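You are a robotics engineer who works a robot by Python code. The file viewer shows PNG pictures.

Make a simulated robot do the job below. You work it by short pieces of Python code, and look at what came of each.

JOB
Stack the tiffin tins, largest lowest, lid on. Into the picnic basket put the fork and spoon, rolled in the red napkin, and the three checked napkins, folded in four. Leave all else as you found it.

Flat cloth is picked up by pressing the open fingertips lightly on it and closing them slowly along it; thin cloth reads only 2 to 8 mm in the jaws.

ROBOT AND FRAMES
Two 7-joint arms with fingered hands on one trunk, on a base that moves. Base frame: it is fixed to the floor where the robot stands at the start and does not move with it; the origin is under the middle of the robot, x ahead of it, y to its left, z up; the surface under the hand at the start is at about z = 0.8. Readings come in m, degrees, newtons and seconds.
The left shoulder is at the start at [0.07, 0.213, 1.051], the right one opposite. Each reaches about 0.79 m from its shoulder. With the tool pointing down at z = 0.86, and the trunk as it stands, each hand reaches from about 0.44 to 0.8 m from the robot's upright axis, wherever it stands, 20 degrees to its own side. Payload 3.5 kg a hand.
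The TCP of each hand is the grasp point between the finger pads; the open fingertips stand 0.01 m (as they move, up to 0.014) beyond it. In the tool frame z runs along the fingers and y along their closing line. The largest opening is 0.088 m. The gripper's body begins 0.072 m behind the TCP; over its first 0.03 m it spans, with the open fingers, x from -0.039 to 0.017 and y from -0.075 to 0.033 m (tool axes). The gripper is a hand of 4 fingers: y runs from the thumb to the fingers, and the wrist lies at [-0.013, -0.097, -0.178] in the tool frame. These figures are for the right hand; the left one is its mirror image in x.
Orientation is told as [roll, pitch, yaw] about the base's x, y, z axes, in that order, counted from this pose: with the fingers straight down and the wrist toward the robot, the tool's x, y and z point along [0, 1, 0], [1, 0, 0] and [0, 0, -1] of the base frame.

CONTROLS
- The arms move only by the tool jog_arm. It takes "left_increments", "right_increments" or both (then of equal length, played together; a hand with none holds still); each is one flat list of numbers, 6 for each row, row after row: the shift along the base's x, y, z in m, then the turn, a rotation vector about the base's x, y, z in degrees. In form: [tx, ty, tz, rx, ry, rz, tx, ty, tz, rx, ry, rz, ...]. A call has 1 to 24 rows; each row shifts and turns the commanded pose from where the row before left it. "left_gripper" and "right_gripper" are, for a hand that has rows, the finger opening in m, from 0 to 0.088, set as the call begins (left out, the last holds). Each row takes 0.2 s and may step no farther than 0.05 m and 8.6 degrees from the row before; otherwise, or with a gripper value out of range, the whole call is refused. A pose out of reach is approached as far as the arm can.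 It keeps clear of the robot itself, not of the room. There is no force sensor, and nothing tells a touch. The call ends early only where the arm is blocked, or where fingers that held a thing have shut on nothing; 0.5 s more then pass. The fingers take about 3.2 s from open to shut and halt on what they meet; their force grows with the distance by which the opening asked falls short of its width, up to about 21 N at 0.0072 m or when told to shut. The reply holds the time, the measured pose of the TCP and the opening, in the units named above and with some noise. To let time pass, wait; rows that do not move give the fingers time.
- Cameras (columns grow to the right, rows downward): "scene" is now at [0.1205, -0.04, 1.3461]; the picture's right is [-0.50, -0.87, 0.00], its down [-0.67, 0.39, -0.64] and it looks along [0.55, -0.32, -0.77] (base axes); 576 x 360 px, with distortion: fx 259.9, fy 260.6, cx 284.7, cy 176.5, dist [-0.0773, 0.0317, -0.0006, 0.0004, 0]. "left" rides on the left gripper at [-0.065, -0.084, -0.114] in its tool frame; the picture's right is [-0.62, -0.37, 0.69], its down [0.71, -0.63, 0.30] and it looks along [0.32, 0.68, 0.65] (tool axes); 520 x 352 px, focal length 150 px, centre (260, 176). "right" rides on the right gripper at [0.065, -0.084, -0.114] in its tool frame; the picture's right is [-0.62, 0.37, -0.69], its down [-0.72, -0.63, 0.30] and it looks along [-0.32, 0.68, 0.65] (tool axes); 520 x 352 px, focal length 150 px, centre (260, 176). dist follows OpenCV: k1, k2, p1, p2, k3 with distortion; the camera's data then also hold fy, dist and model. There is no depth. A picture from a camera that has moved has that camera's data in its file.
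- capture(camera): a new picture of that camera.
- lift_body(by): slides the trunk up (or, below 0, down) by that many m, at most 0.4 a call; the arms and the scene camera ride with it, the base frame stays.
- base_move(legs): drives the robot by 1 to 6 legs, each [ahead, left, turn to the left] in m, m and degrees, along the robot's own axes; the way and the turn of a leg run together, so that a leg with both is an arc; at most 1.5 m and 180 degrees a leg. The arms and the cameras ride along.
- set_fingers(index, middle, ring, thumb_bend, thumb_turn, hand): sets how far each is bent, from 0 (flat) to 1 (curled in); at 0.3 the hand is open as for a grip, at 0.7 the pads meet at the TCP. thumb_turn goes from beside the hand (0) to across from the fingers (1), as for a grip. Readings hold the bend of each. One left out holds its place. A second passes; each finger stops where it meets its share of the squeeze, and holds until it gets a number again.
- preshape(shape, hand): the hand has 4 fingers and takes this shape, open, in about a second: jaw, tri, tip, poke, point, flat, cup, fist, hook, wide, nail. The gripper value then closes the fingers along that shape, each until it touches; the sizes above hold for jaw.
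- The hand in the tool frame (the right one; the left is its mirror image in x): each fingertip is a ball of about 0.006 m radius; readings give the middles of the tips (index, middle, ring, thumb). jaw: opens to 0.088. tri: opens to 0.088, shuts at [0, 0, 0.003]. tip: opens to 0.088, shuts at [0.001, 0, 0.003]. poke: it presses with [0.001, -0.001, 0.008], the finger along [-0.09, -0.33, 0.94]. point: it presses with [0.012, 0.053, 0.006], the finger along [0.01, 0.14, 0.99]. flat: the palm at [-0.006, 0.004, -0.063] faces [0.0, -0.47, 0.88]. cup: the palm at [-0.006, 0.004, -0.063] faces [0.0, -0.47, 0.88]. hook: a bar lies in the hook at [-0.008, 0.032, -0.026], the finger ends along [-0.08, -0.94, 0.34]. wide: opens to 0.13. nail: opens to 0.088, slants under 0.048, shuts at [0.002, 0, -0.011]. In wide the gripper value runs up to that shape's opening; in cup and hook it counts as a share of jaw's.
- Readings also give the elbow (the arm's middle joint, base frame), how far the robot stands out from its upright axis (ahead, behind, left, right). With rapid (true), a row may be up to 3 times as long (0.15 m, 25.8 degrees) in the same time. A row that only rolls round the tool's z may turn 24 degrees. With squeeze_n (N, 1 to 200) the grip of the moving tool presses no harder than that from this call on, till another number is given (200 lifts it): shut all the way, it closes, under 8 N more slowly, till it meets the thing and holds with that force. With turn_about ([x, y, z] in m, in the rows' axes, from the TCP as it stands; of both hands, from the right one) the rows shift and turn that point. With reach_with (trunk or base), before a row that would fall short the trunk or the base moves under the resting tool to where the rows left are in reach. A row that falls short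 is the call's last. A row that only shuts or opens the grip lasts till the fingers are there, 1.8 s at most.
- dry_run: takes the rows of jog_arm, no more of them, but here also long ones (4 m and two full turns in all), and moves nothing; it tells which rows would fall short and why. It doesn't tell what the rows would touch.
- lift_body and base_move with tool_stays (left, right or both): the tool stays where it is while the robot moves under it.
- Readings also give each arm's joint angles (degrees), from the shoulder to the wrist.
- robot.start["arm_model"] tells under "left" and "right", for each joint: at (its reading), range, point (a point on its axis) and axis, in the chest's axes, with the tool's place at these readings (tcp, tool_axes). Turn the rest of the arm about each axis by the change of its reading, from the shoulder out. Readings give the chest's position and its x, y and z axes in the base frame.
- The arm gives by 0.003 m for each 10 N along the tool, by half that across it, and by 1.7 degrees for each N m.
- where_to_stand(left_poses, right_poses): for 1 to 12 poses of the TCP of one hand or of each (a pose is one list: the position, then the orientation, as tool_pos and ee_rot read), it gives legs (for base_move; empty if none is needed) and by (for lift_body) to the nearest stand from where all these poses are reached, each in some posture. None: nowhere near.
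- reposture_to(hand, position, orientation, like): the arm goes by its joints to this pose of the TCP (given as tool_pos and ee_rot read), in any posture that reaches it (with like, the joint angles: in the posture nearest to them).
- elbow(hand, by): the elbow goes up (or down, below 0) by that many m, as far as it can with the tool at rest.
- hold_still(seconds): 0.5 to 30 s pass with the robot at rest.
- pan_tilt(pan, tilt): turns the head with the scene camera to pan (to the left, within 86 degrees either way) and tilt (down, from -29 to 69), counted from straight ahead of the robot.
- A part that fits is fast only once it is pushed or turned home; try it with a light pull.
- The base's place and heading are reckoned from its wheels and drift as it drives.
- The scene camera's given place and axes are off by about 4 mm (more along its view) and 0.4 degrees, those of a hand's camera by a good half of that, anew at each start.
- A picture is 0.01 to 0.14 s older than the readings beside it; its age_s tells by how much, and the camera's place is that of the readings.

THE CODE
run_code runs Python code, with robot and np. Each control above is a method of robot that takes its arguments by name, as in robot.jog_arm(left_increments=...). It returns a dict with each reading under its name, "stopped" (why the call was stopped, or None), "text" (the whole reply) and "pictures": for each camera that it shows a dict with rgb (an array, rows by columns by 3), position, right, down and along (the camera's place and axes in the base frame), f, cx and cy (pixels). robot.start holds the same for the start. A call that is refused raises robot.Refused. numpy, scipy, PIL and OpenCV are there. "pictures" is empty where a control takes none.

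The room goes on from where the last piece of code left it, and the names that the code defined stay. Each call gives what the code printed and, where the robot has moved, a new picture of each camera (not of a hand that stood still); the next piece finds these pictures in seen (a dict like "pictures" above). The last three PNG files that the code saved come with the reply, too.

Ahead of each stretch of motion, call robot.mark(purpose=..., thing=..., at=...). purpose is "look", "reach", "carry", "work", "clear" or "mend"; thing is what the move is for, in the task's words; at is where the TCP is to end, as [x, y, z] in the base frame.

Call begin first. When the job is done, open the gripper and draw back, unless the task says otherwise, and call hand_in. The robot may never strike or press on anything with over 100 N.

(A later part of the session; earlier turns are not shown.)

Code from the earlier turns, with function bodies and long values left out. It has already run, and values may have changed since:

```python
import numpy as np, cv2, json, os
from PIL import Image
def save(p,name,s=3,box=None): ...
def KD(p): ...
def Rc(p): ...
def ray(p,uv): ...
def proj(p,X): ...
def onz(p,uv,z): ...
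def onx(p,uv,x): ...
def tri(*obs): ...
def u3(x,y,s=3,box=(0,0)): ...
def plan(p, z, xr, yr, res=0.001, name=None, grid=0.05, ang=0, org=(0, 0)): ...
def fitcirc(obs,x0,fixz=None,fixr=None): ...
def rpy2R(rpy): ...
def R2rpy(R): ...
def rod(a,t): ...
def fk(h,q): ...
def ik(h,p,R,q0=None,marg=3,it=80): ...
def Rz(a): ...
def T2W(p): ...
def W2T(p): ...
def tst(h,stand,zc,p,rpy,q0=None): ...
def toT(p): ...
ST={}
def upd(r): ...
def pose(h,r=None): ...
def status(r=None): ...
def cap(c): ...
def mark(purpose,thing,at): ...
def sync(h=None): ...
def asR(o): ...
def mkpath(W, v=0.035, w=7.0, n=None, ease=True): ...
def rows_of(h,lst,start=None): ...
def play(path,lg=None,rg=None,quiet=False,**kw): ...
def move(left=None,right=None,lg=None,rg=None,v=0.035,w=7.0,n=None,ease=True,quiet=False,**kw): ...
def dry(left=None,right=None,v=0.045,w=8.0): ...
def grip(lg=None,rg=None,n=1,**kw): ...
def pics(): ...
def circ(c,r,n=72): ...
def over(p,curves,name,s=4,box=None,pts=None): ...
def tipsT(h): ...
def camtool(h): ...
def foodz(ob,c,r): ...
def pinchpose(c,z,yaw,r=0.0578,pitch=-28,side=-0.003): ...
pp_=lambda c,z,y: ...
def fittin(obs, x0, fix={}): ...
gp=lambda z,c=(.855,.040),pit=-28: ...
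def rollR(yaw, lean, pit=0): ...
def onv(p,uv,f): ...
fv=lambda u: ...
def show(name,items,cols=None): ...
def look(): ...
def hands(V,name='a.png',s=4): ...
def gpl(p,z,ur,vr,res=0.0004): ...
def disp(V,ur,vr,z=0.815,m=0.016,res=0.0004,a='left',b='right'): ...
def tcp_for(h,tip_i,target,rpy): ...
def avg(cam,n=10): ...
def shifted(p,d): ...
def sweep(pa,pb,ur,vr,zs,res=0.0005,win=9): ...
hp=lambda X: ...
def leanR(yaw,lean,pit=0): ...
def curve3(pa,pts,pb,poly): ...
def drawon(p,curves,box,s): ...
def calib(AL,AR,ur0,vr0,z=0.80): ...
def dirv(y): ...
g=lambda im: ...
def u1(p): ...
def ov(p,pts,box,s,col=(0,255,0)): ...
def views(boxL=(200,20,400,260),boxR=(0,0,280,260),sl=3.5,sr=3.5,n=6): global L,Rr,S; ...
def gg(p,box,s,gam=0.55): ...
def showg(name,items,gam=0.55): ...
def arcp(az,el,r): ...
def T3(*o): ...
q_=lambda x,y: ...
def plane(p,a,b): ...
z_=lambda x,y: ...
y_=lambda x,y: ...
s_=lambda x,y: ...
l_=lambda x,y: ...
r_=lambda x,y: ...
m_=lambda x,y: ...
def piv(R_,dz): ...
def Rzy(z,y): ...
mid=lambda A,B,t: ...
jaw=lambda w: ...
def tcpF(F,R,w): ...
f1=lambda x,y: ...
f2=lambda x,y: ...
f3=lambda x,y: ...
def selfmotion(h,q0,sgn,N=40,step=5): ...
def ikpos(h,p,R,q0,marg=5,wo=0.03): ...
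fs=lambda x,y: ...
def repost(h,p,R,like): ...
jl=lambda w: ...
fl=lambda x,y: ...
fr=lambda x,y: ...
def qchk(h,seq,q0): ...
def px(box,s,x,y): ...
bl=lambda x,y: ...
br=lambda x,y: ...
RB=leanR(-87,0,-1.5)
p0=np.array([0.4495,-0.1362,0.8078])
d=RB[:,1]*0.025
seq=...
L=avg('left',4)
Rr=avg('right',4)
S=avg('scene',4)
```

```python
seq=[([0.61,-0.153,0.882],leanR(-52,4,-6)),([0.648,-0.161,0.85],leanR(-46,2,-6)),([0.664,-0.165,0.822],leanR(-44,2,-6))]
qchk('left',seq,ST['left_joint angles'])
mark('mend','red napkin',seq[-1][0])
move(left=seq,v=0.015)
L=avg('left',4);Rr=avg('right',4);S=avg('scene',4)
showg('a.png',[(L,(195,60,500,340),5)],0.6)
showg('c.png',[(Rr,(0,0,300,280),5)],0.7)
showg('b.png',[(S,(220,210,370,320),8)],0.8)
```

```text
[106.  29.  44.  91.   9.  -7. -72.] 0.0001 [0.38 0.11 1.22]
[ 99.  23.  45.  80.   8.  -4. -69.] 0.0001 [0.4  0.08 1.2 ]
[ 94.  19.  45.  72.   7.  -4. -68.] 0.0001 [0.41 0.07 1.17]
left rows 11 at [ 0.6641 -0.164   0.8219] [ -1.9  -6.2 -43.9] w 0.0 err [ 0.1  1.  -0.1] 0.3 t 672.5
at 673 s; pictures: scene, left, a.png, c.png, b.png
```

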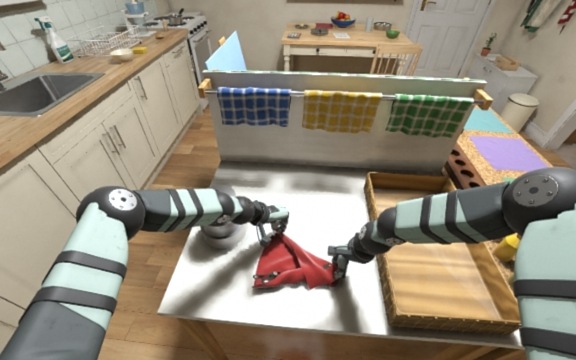

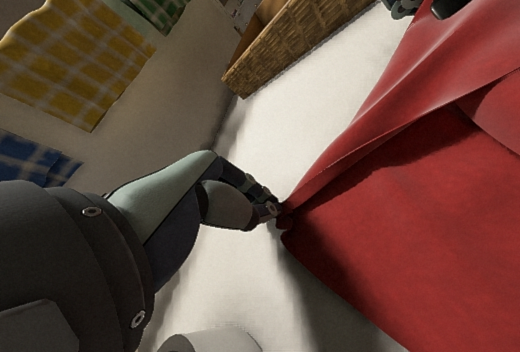

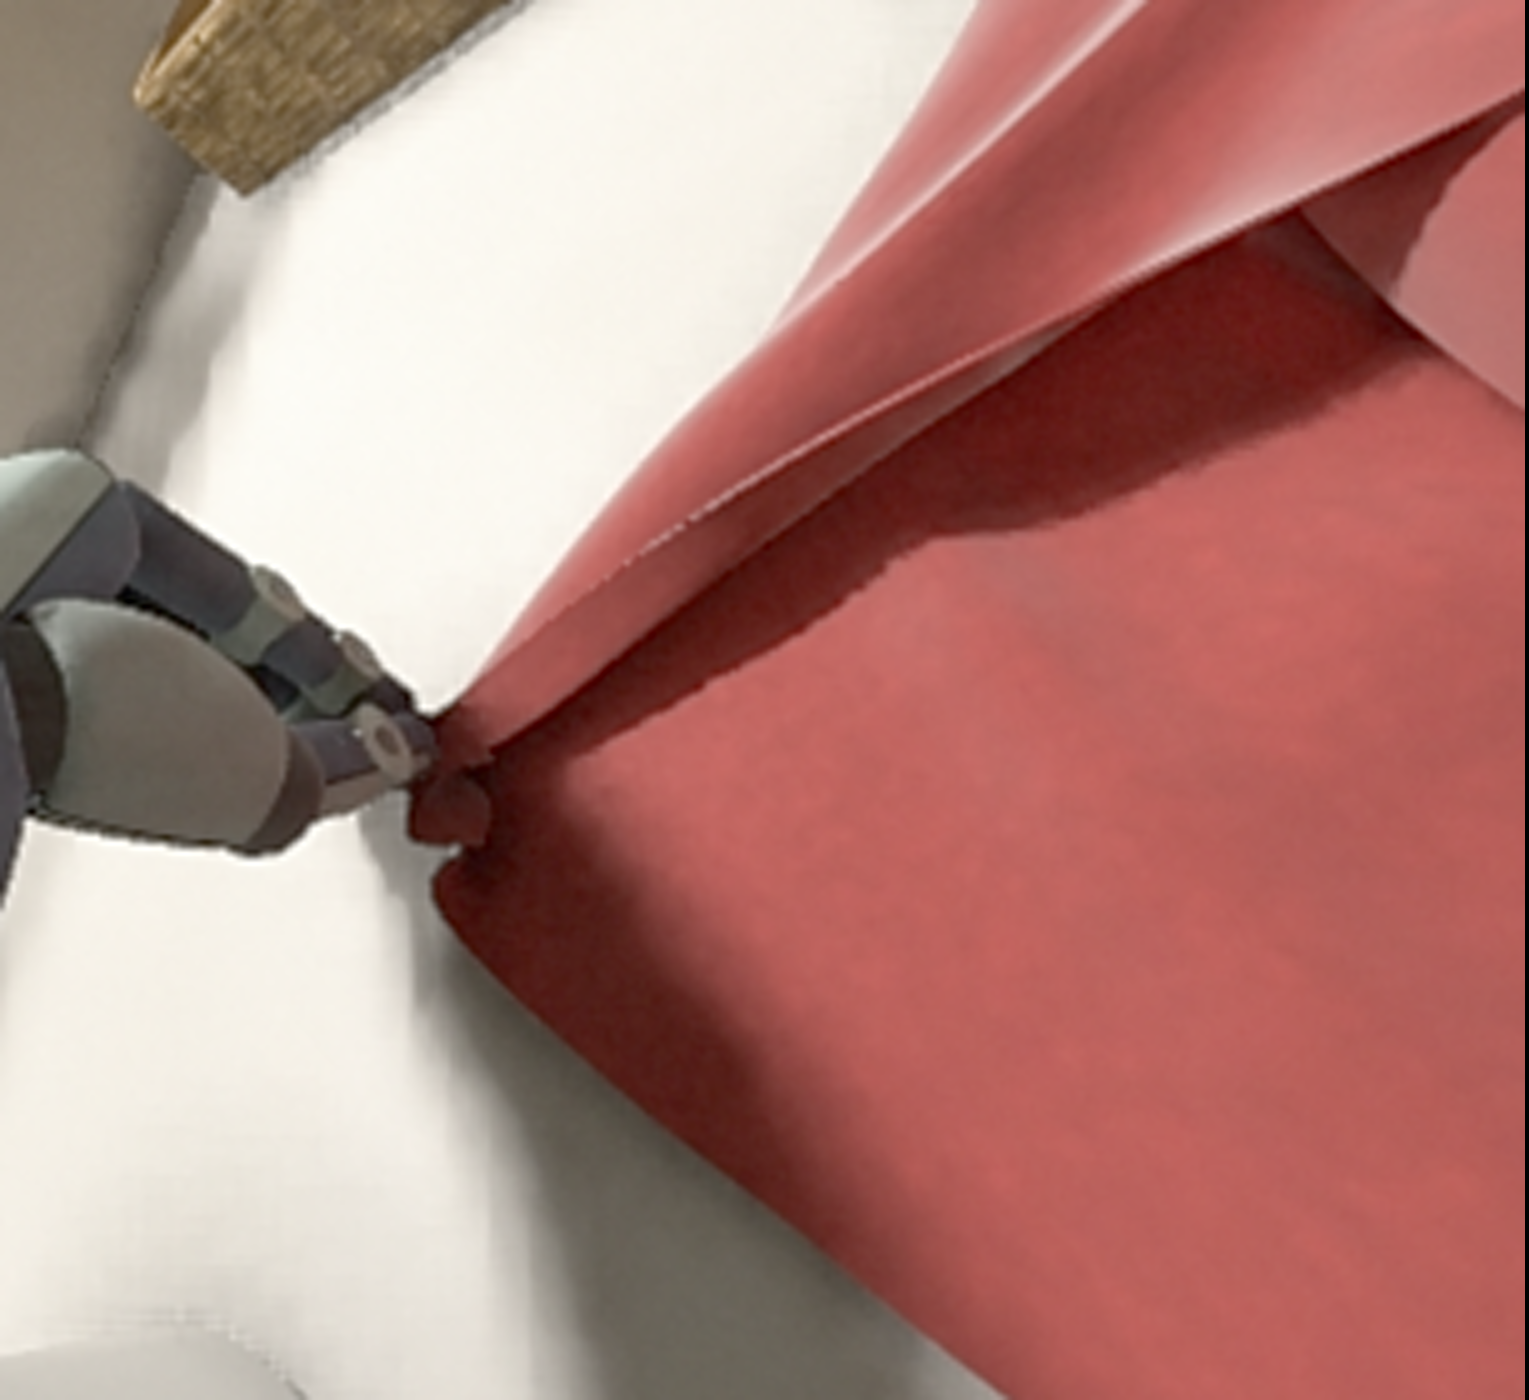

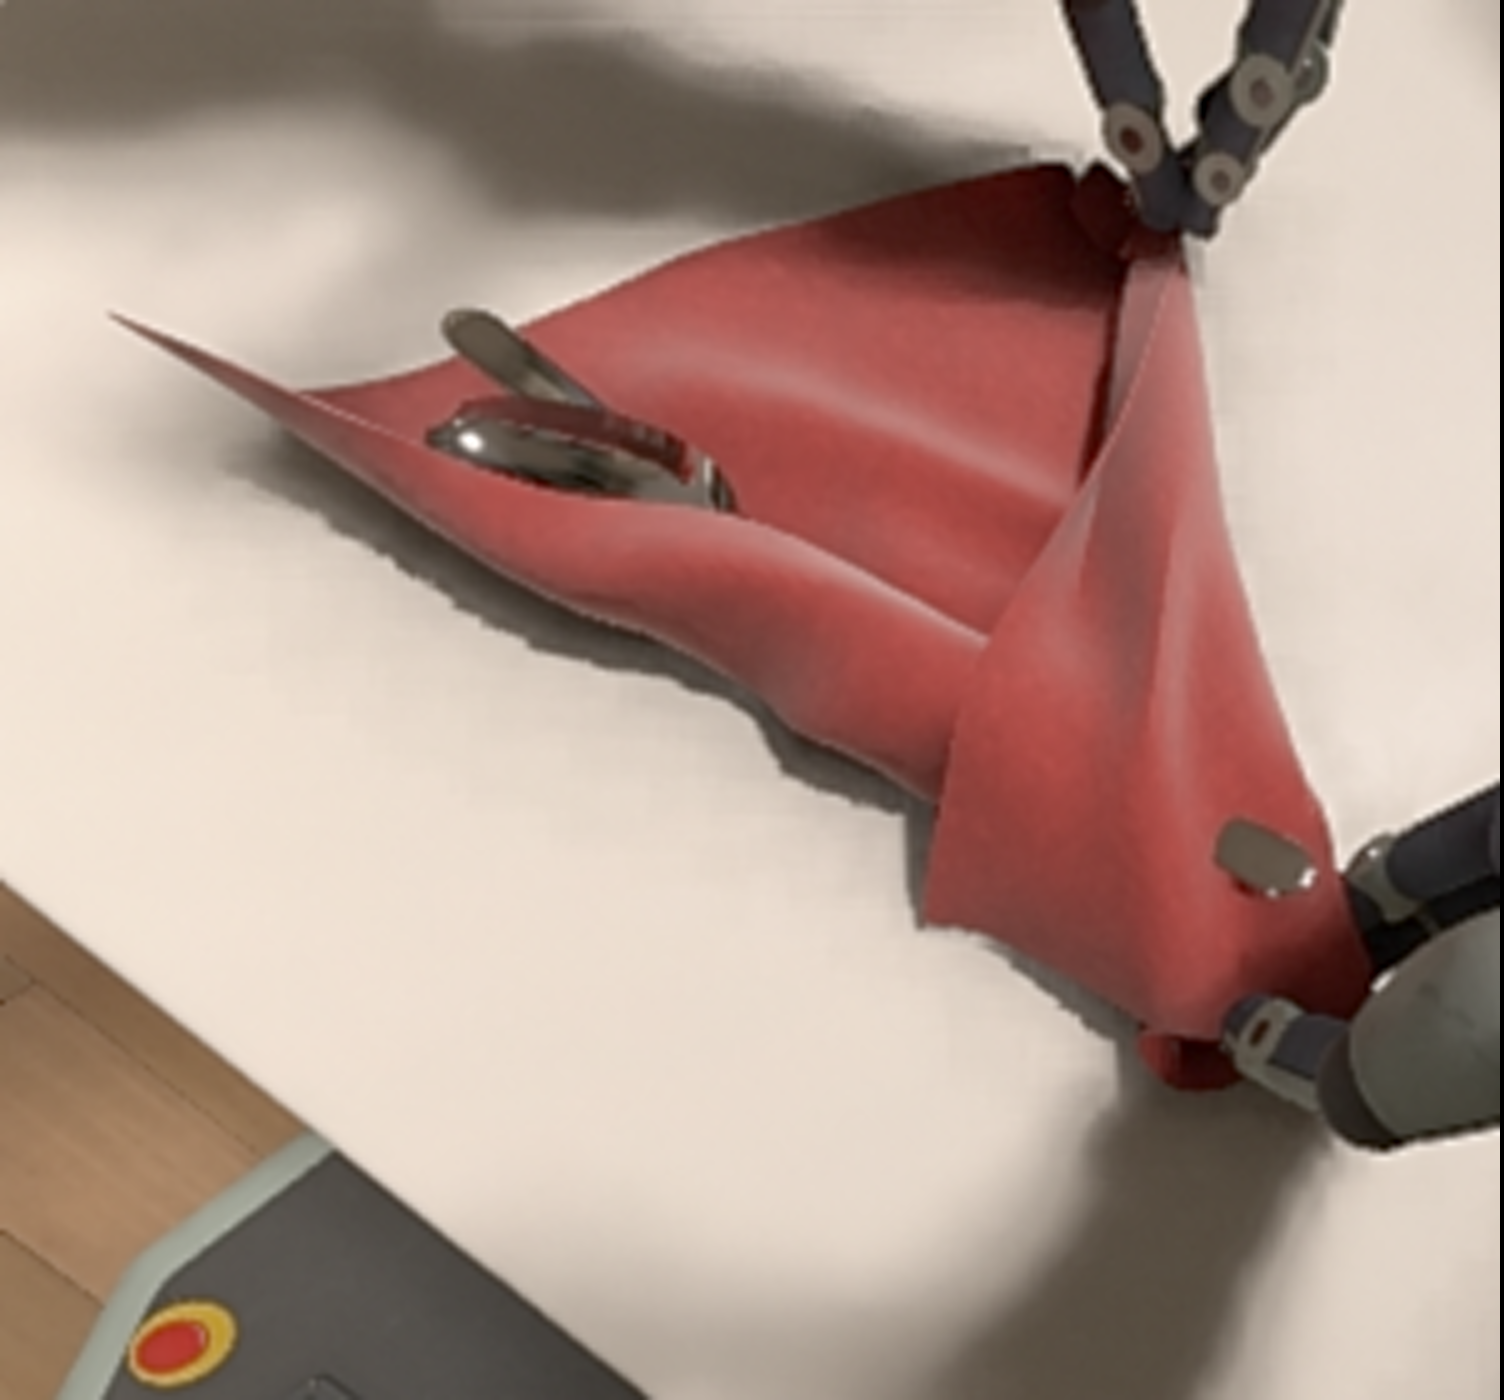

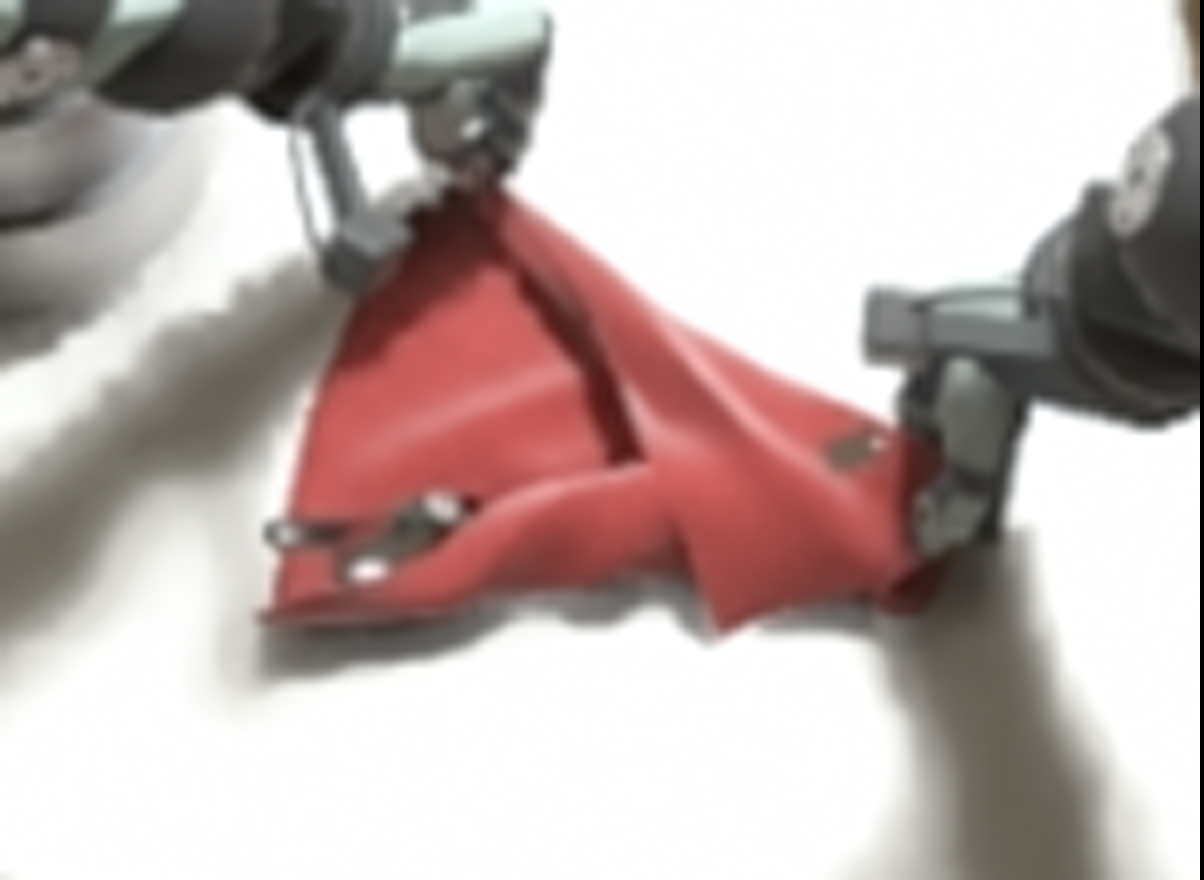

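```python
mark('mend','spoon',[0.52,-0.13,0.89])
move(left=[([0.662,-0.163,0.815],leanR(-44,2,-6))],n=2,ease=False)
grip(lg=0.04)
move(left=[([0.655,-0.155,0.86],leanR(-40,4,-4)),([0.59,-0.135,0.895],leanR(-25,8,2)),([0.52,-0.125,0.89],leanR(-10,12,8))],v=0.03)
L=avg('left',4);Rr=avg('right',4);S=avg('scene',4)
showg('a.png',[(L,(195,20,460,300),5)],0.6)
showg('c.png',[(Rr,(0,0,300,280),5)],0.7)
showg('b.png',[(S,(220,210,370,320),8)],0.8)
```

```text
left rows 2 at [ 0.6623 -0.162   0.8152] [ -1.9  -6.2 -43.9] w 0.0 err [0.3 1.  0.2] 0.3 t 673.5
left rows 1 at [ 0.6624 -0.1618  0.8147] [ -1.9  -6.2 -43.9] w 0.0399 err [ 0.4  1.2 -0.3] 0.3 t 674.7
left rows 8 at [ 0.5203 -0.1242  0.89  ] [-12.1   7.8 -11.5] w 0.0403 err [ 0.3  0.8 -0. ] 0.2 t 676.7
at 677 s; pictures: scene, left, a.png, c.png, b.png
```

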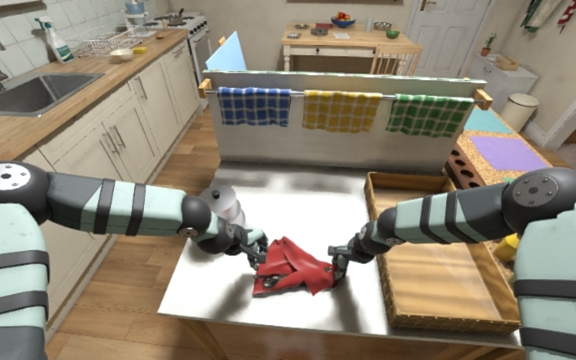

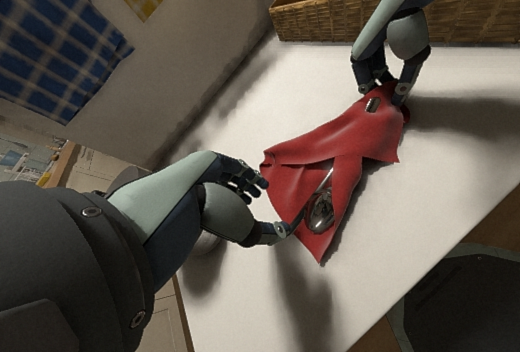

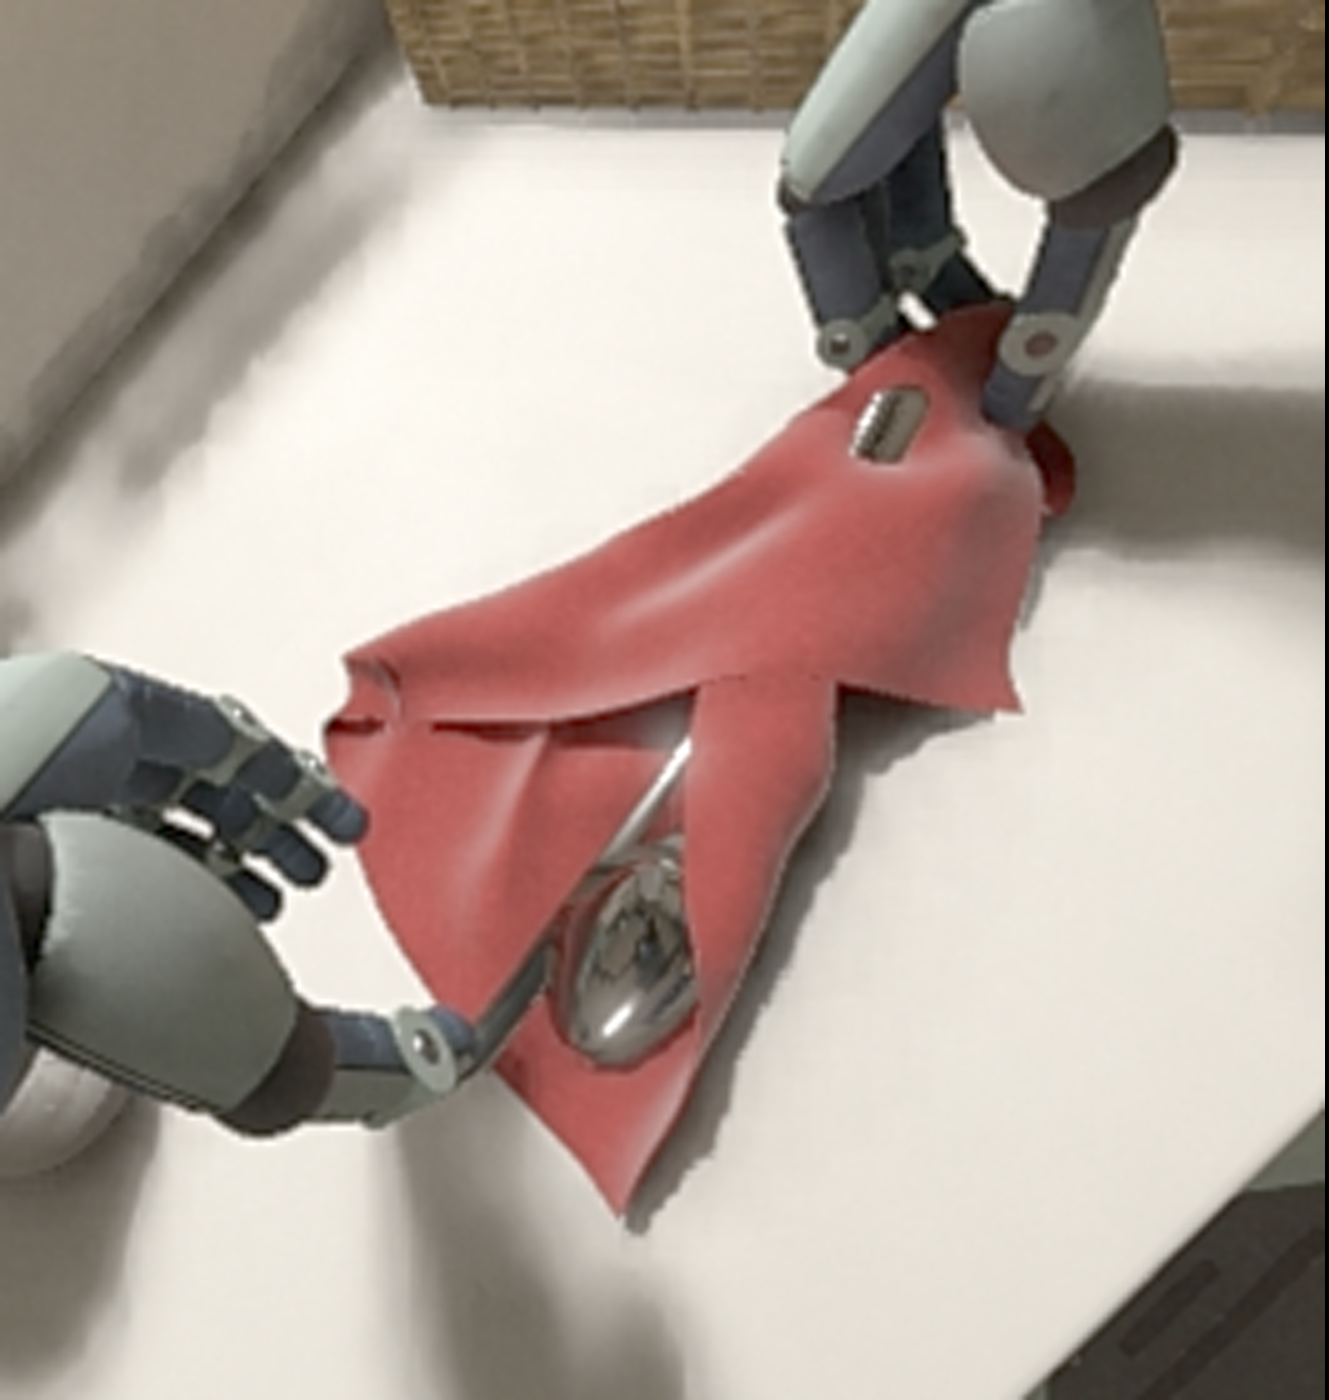

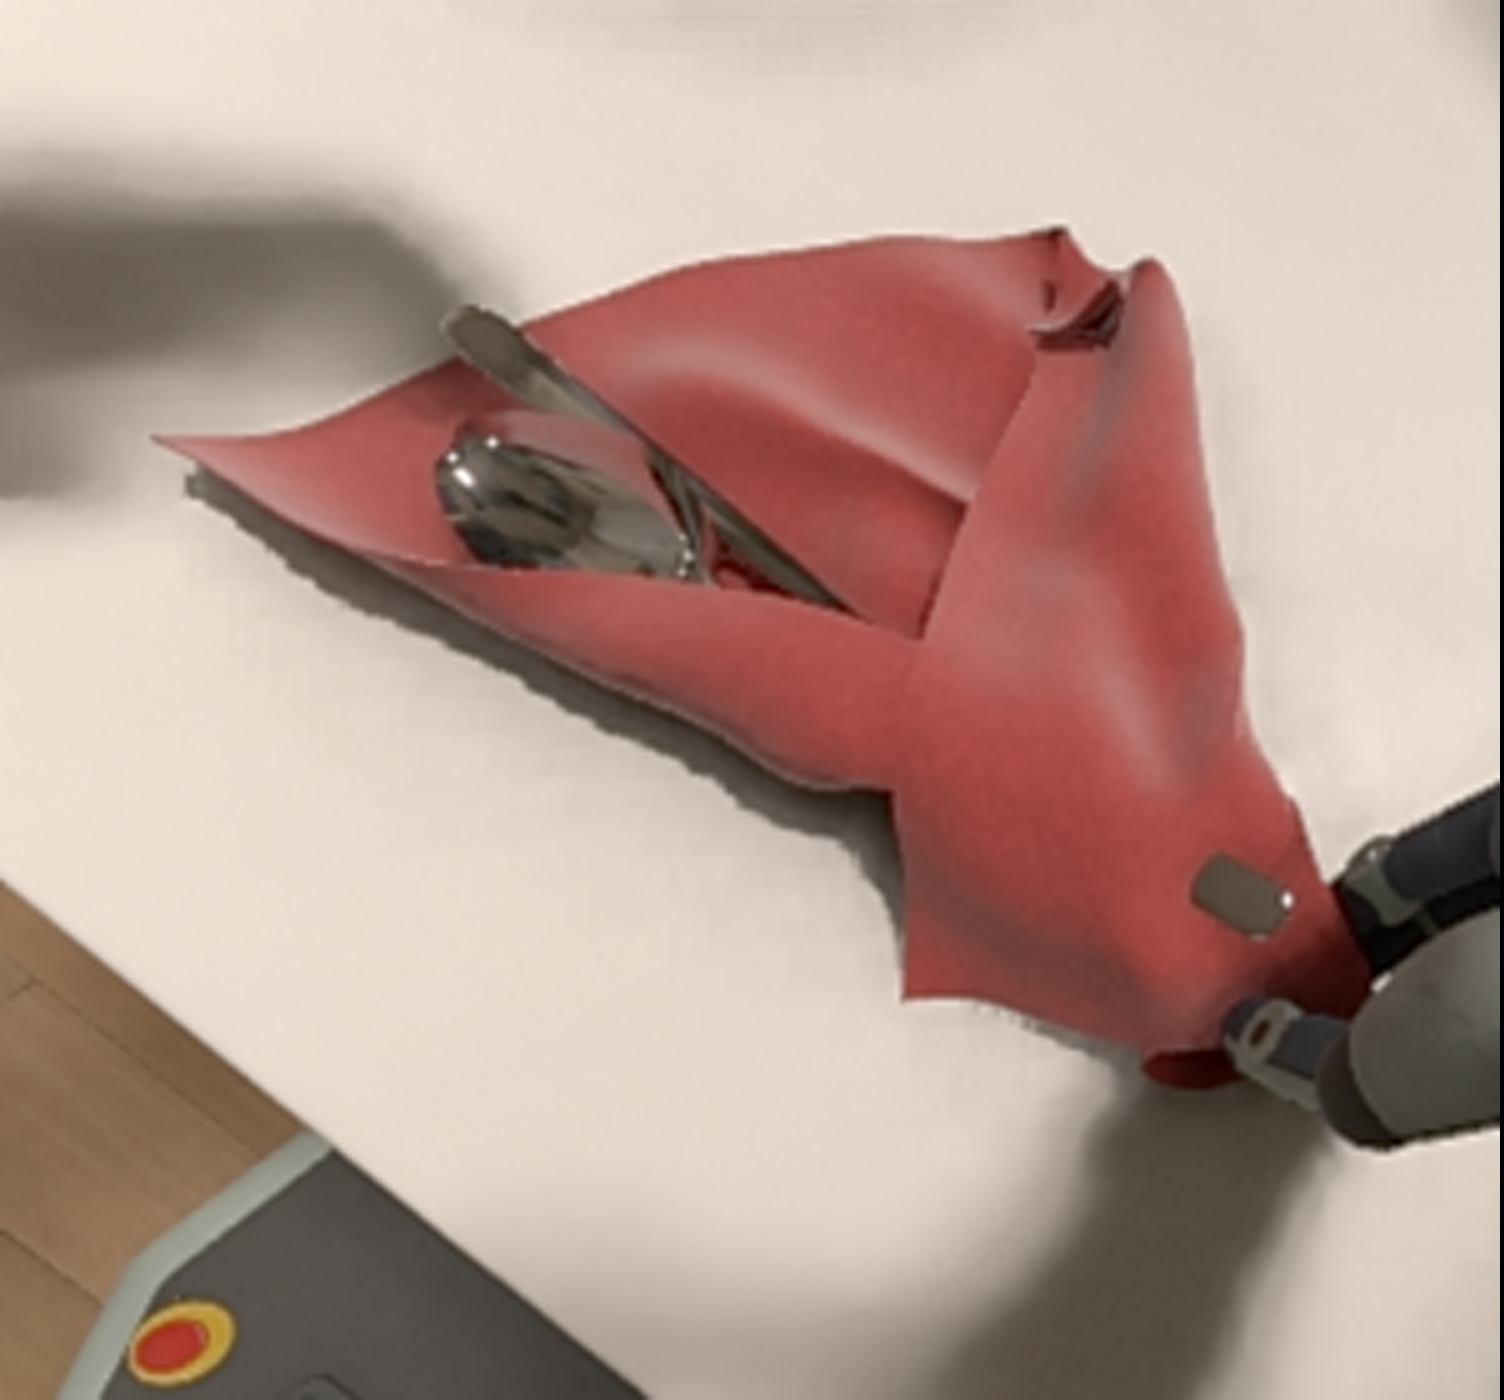

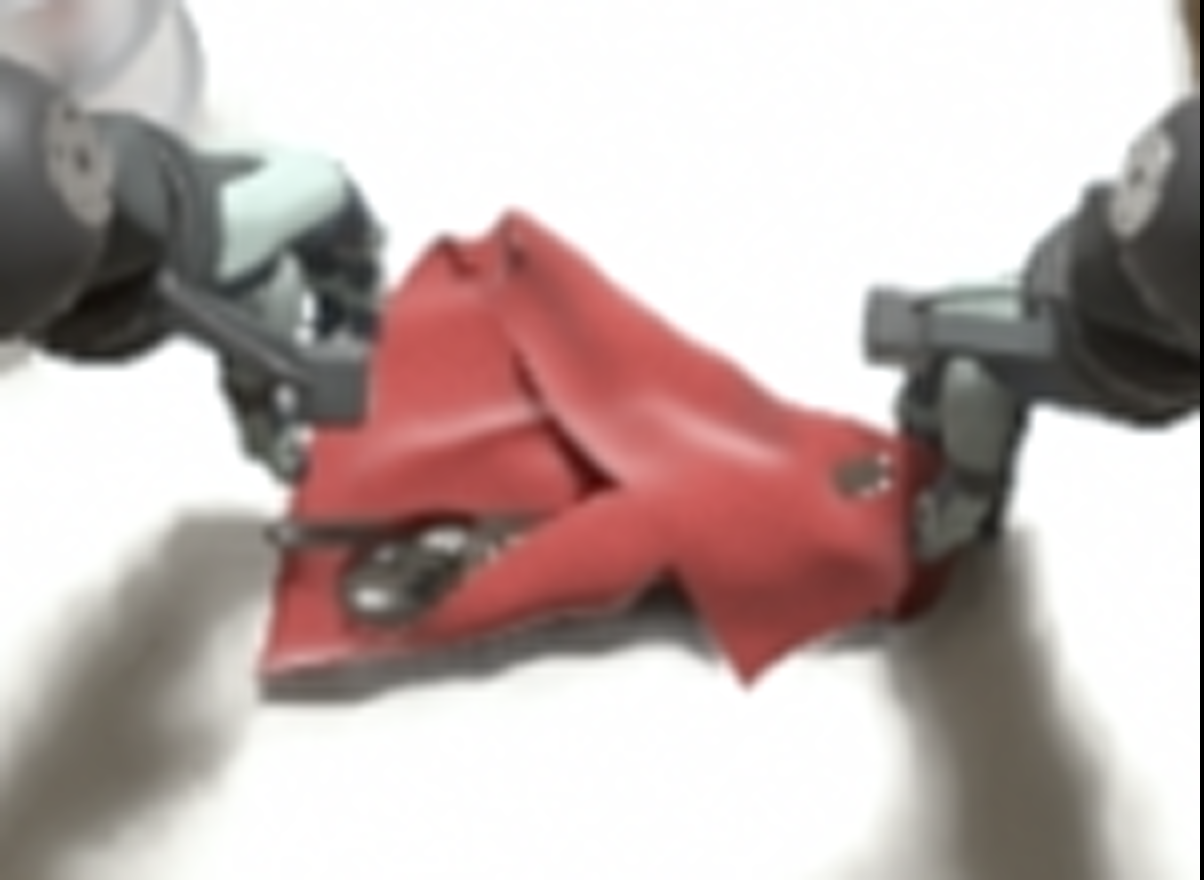

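```python
L=avg('left',8);Rr=avg('right',8)
showg('a.png',[(L,(275,150,365,270),13)],0.55)
showg('c.png',[(Rr,(20,45,190,150),10)],0.55)
a=plan(u1(L),0.812,(0.44,0.68),(-0.36,-0.07),0.0003,grid=0.02)
c=plan(u1(Rr),0.812,(0.44,0.68),(-0.36,-0.07),0.0003,grid=0.02)
Image.fromarray(np.hstack([a,c])).save('b.png')
```

```text
at 677 s; pictures: a.png, c.png, b.png
```

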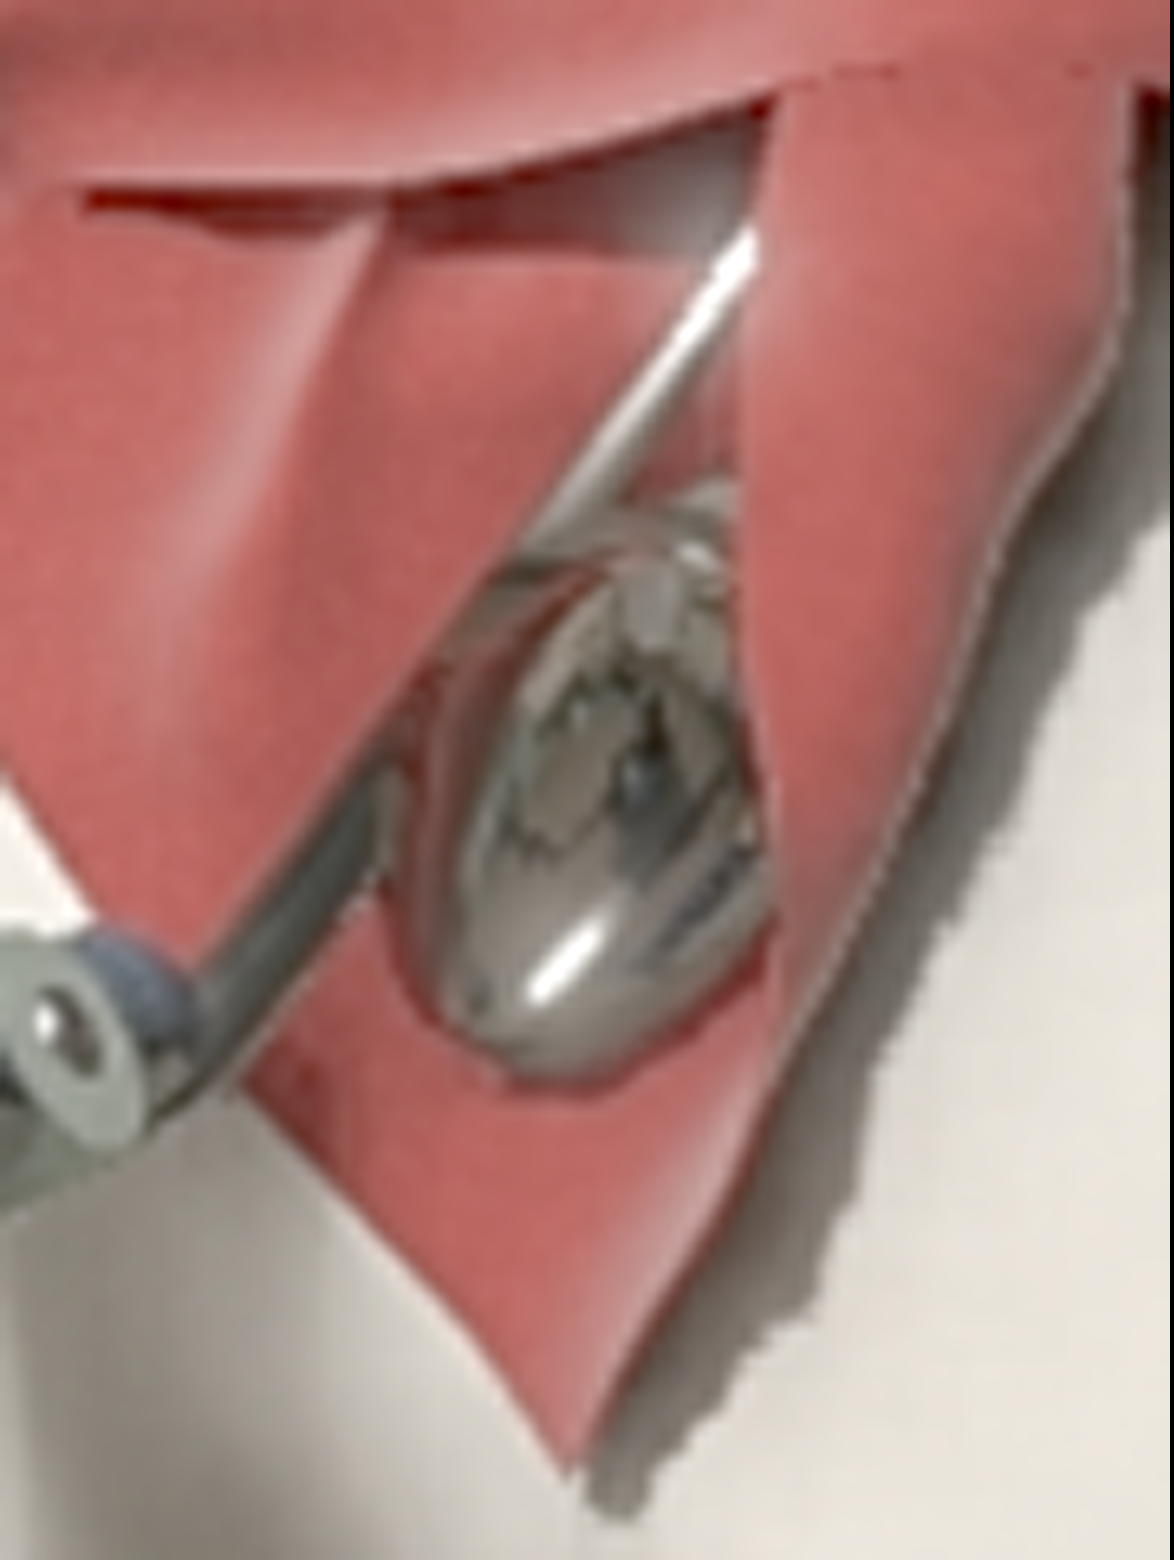

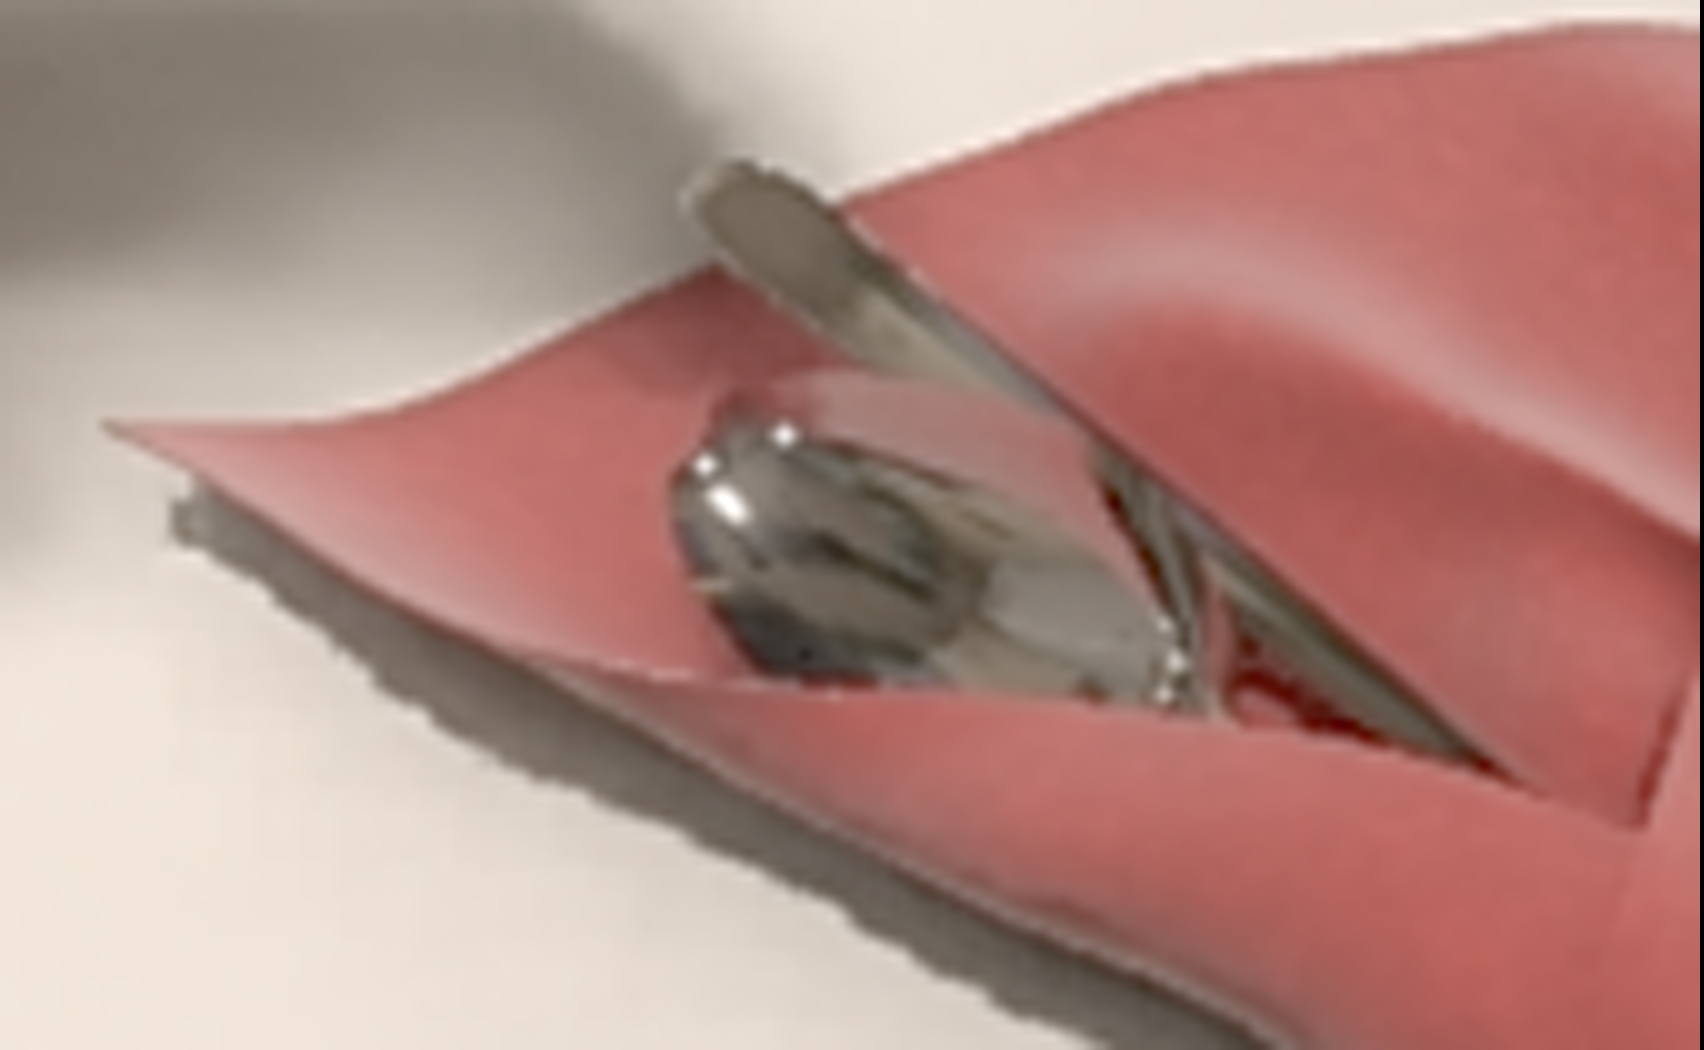

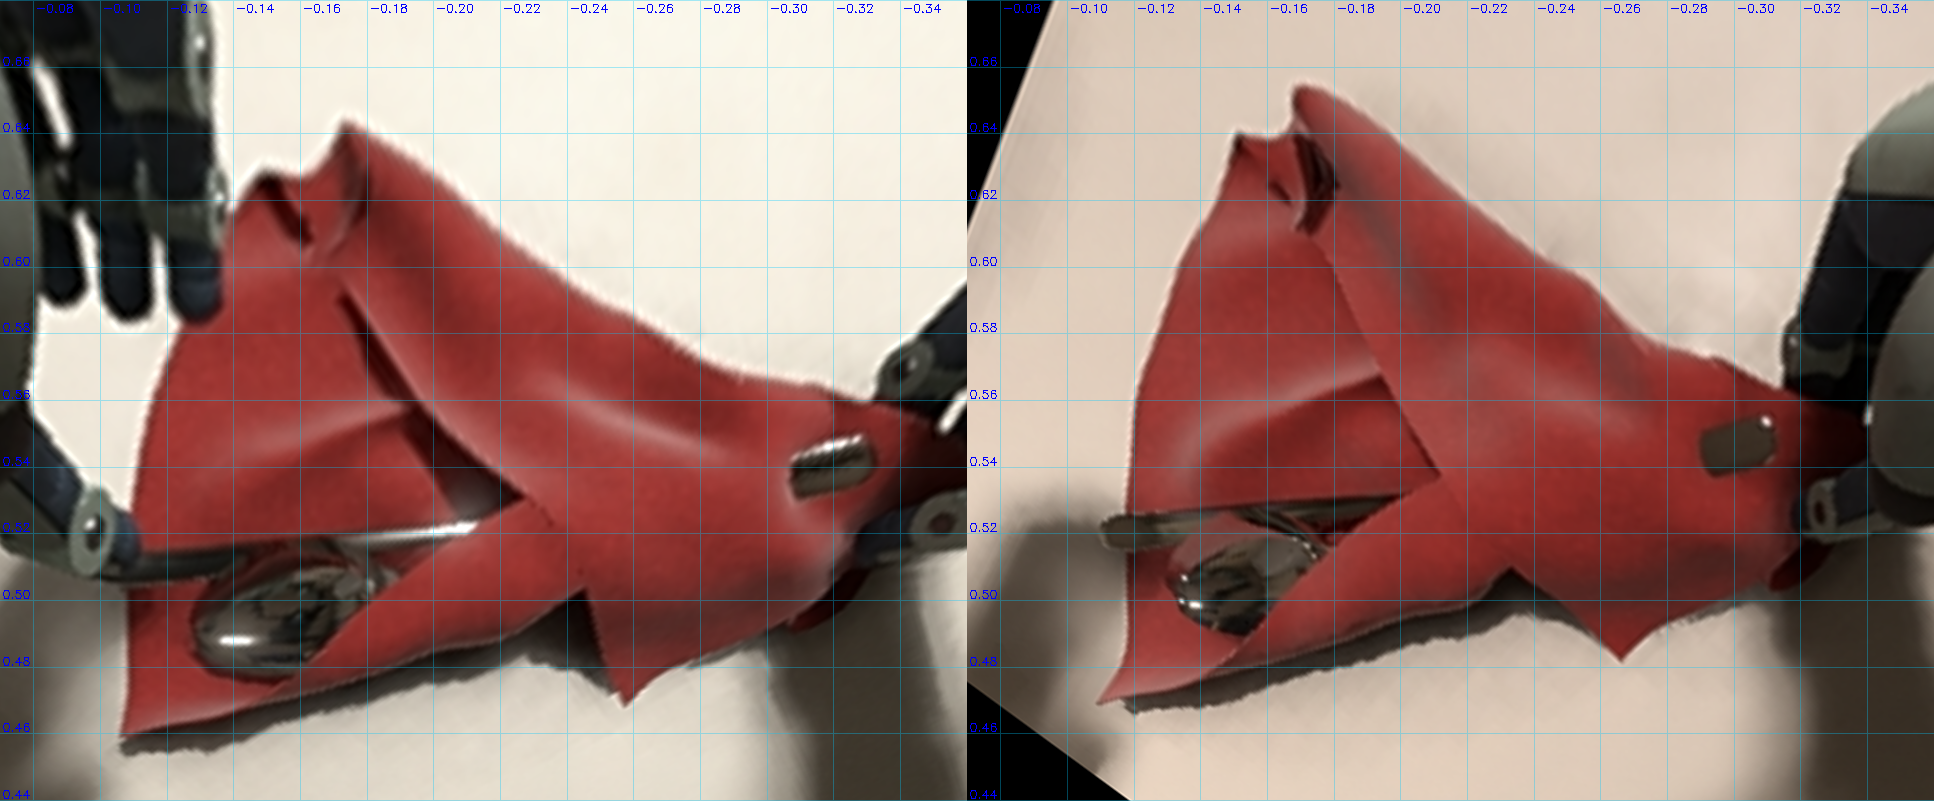

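```python
L1=L
RC=leanR(10,10,2)
seq=[([0.505,-0.12,0.865],leanR(2,11,5)),([0.492,-0.122,0.845],RC)]
qchk('left',seq+[([0.497,-0.16,0.812],RC),([0.485,-0.11,0.82],RC)],ST['left_joint angles'])
```

```text
[110.  31.  48. 122.  42.  32.  -4.] 0.0 [0.38 0.12 1.24]
[106.  23.  48. 124.  52.  42.  16.] 0.0001 [0.4  0.08 1.23]
[100.  14.  49. 116.  52.  43.  19.] 0.0001 [0.41 0.04 1.2 ]
[103.  24.  45. 123.  46.  46.  12.] 0.0001 [0.4  0.09 1.21]
at 677 s; pictures: none, as the robot has not moved
```

```python
mark('mend','spoon',[0.492,-0.118,0.845])
upd(robot.preshape(shape='tri',hand='left'))
move(left=[([0.505,-0.118,0.865],leanR(2,11,5)),([0.492,-0.118,0.845],RC)],lg=0.048,v=0.02)
L=avg('left',8);Rr=avg('right',4)
print(tipsT('left'))
showg('a.png',[(L,(220,100,360,270),9)],0.55)
showg('c.png',[(Rr,(0,0,300,280),4)],0.6)
```

```text
left rows 5 at [ 0.4921 -0.117   0.8445] [-10.    2.2   9.6] w 0.0462 err [ 0.1  1.  -0.5] 0.2 t 679.1
[[ 0.5216 -0.1192  0.8404]
 [ 0.5207 -0.1063  0.8392]
 [ 0.4829 -0.0894  0.8868]
 [ 0.4634 -0.1226  0.8435]]
at 679 s; pictures: scene, left, a.png, c.png
```

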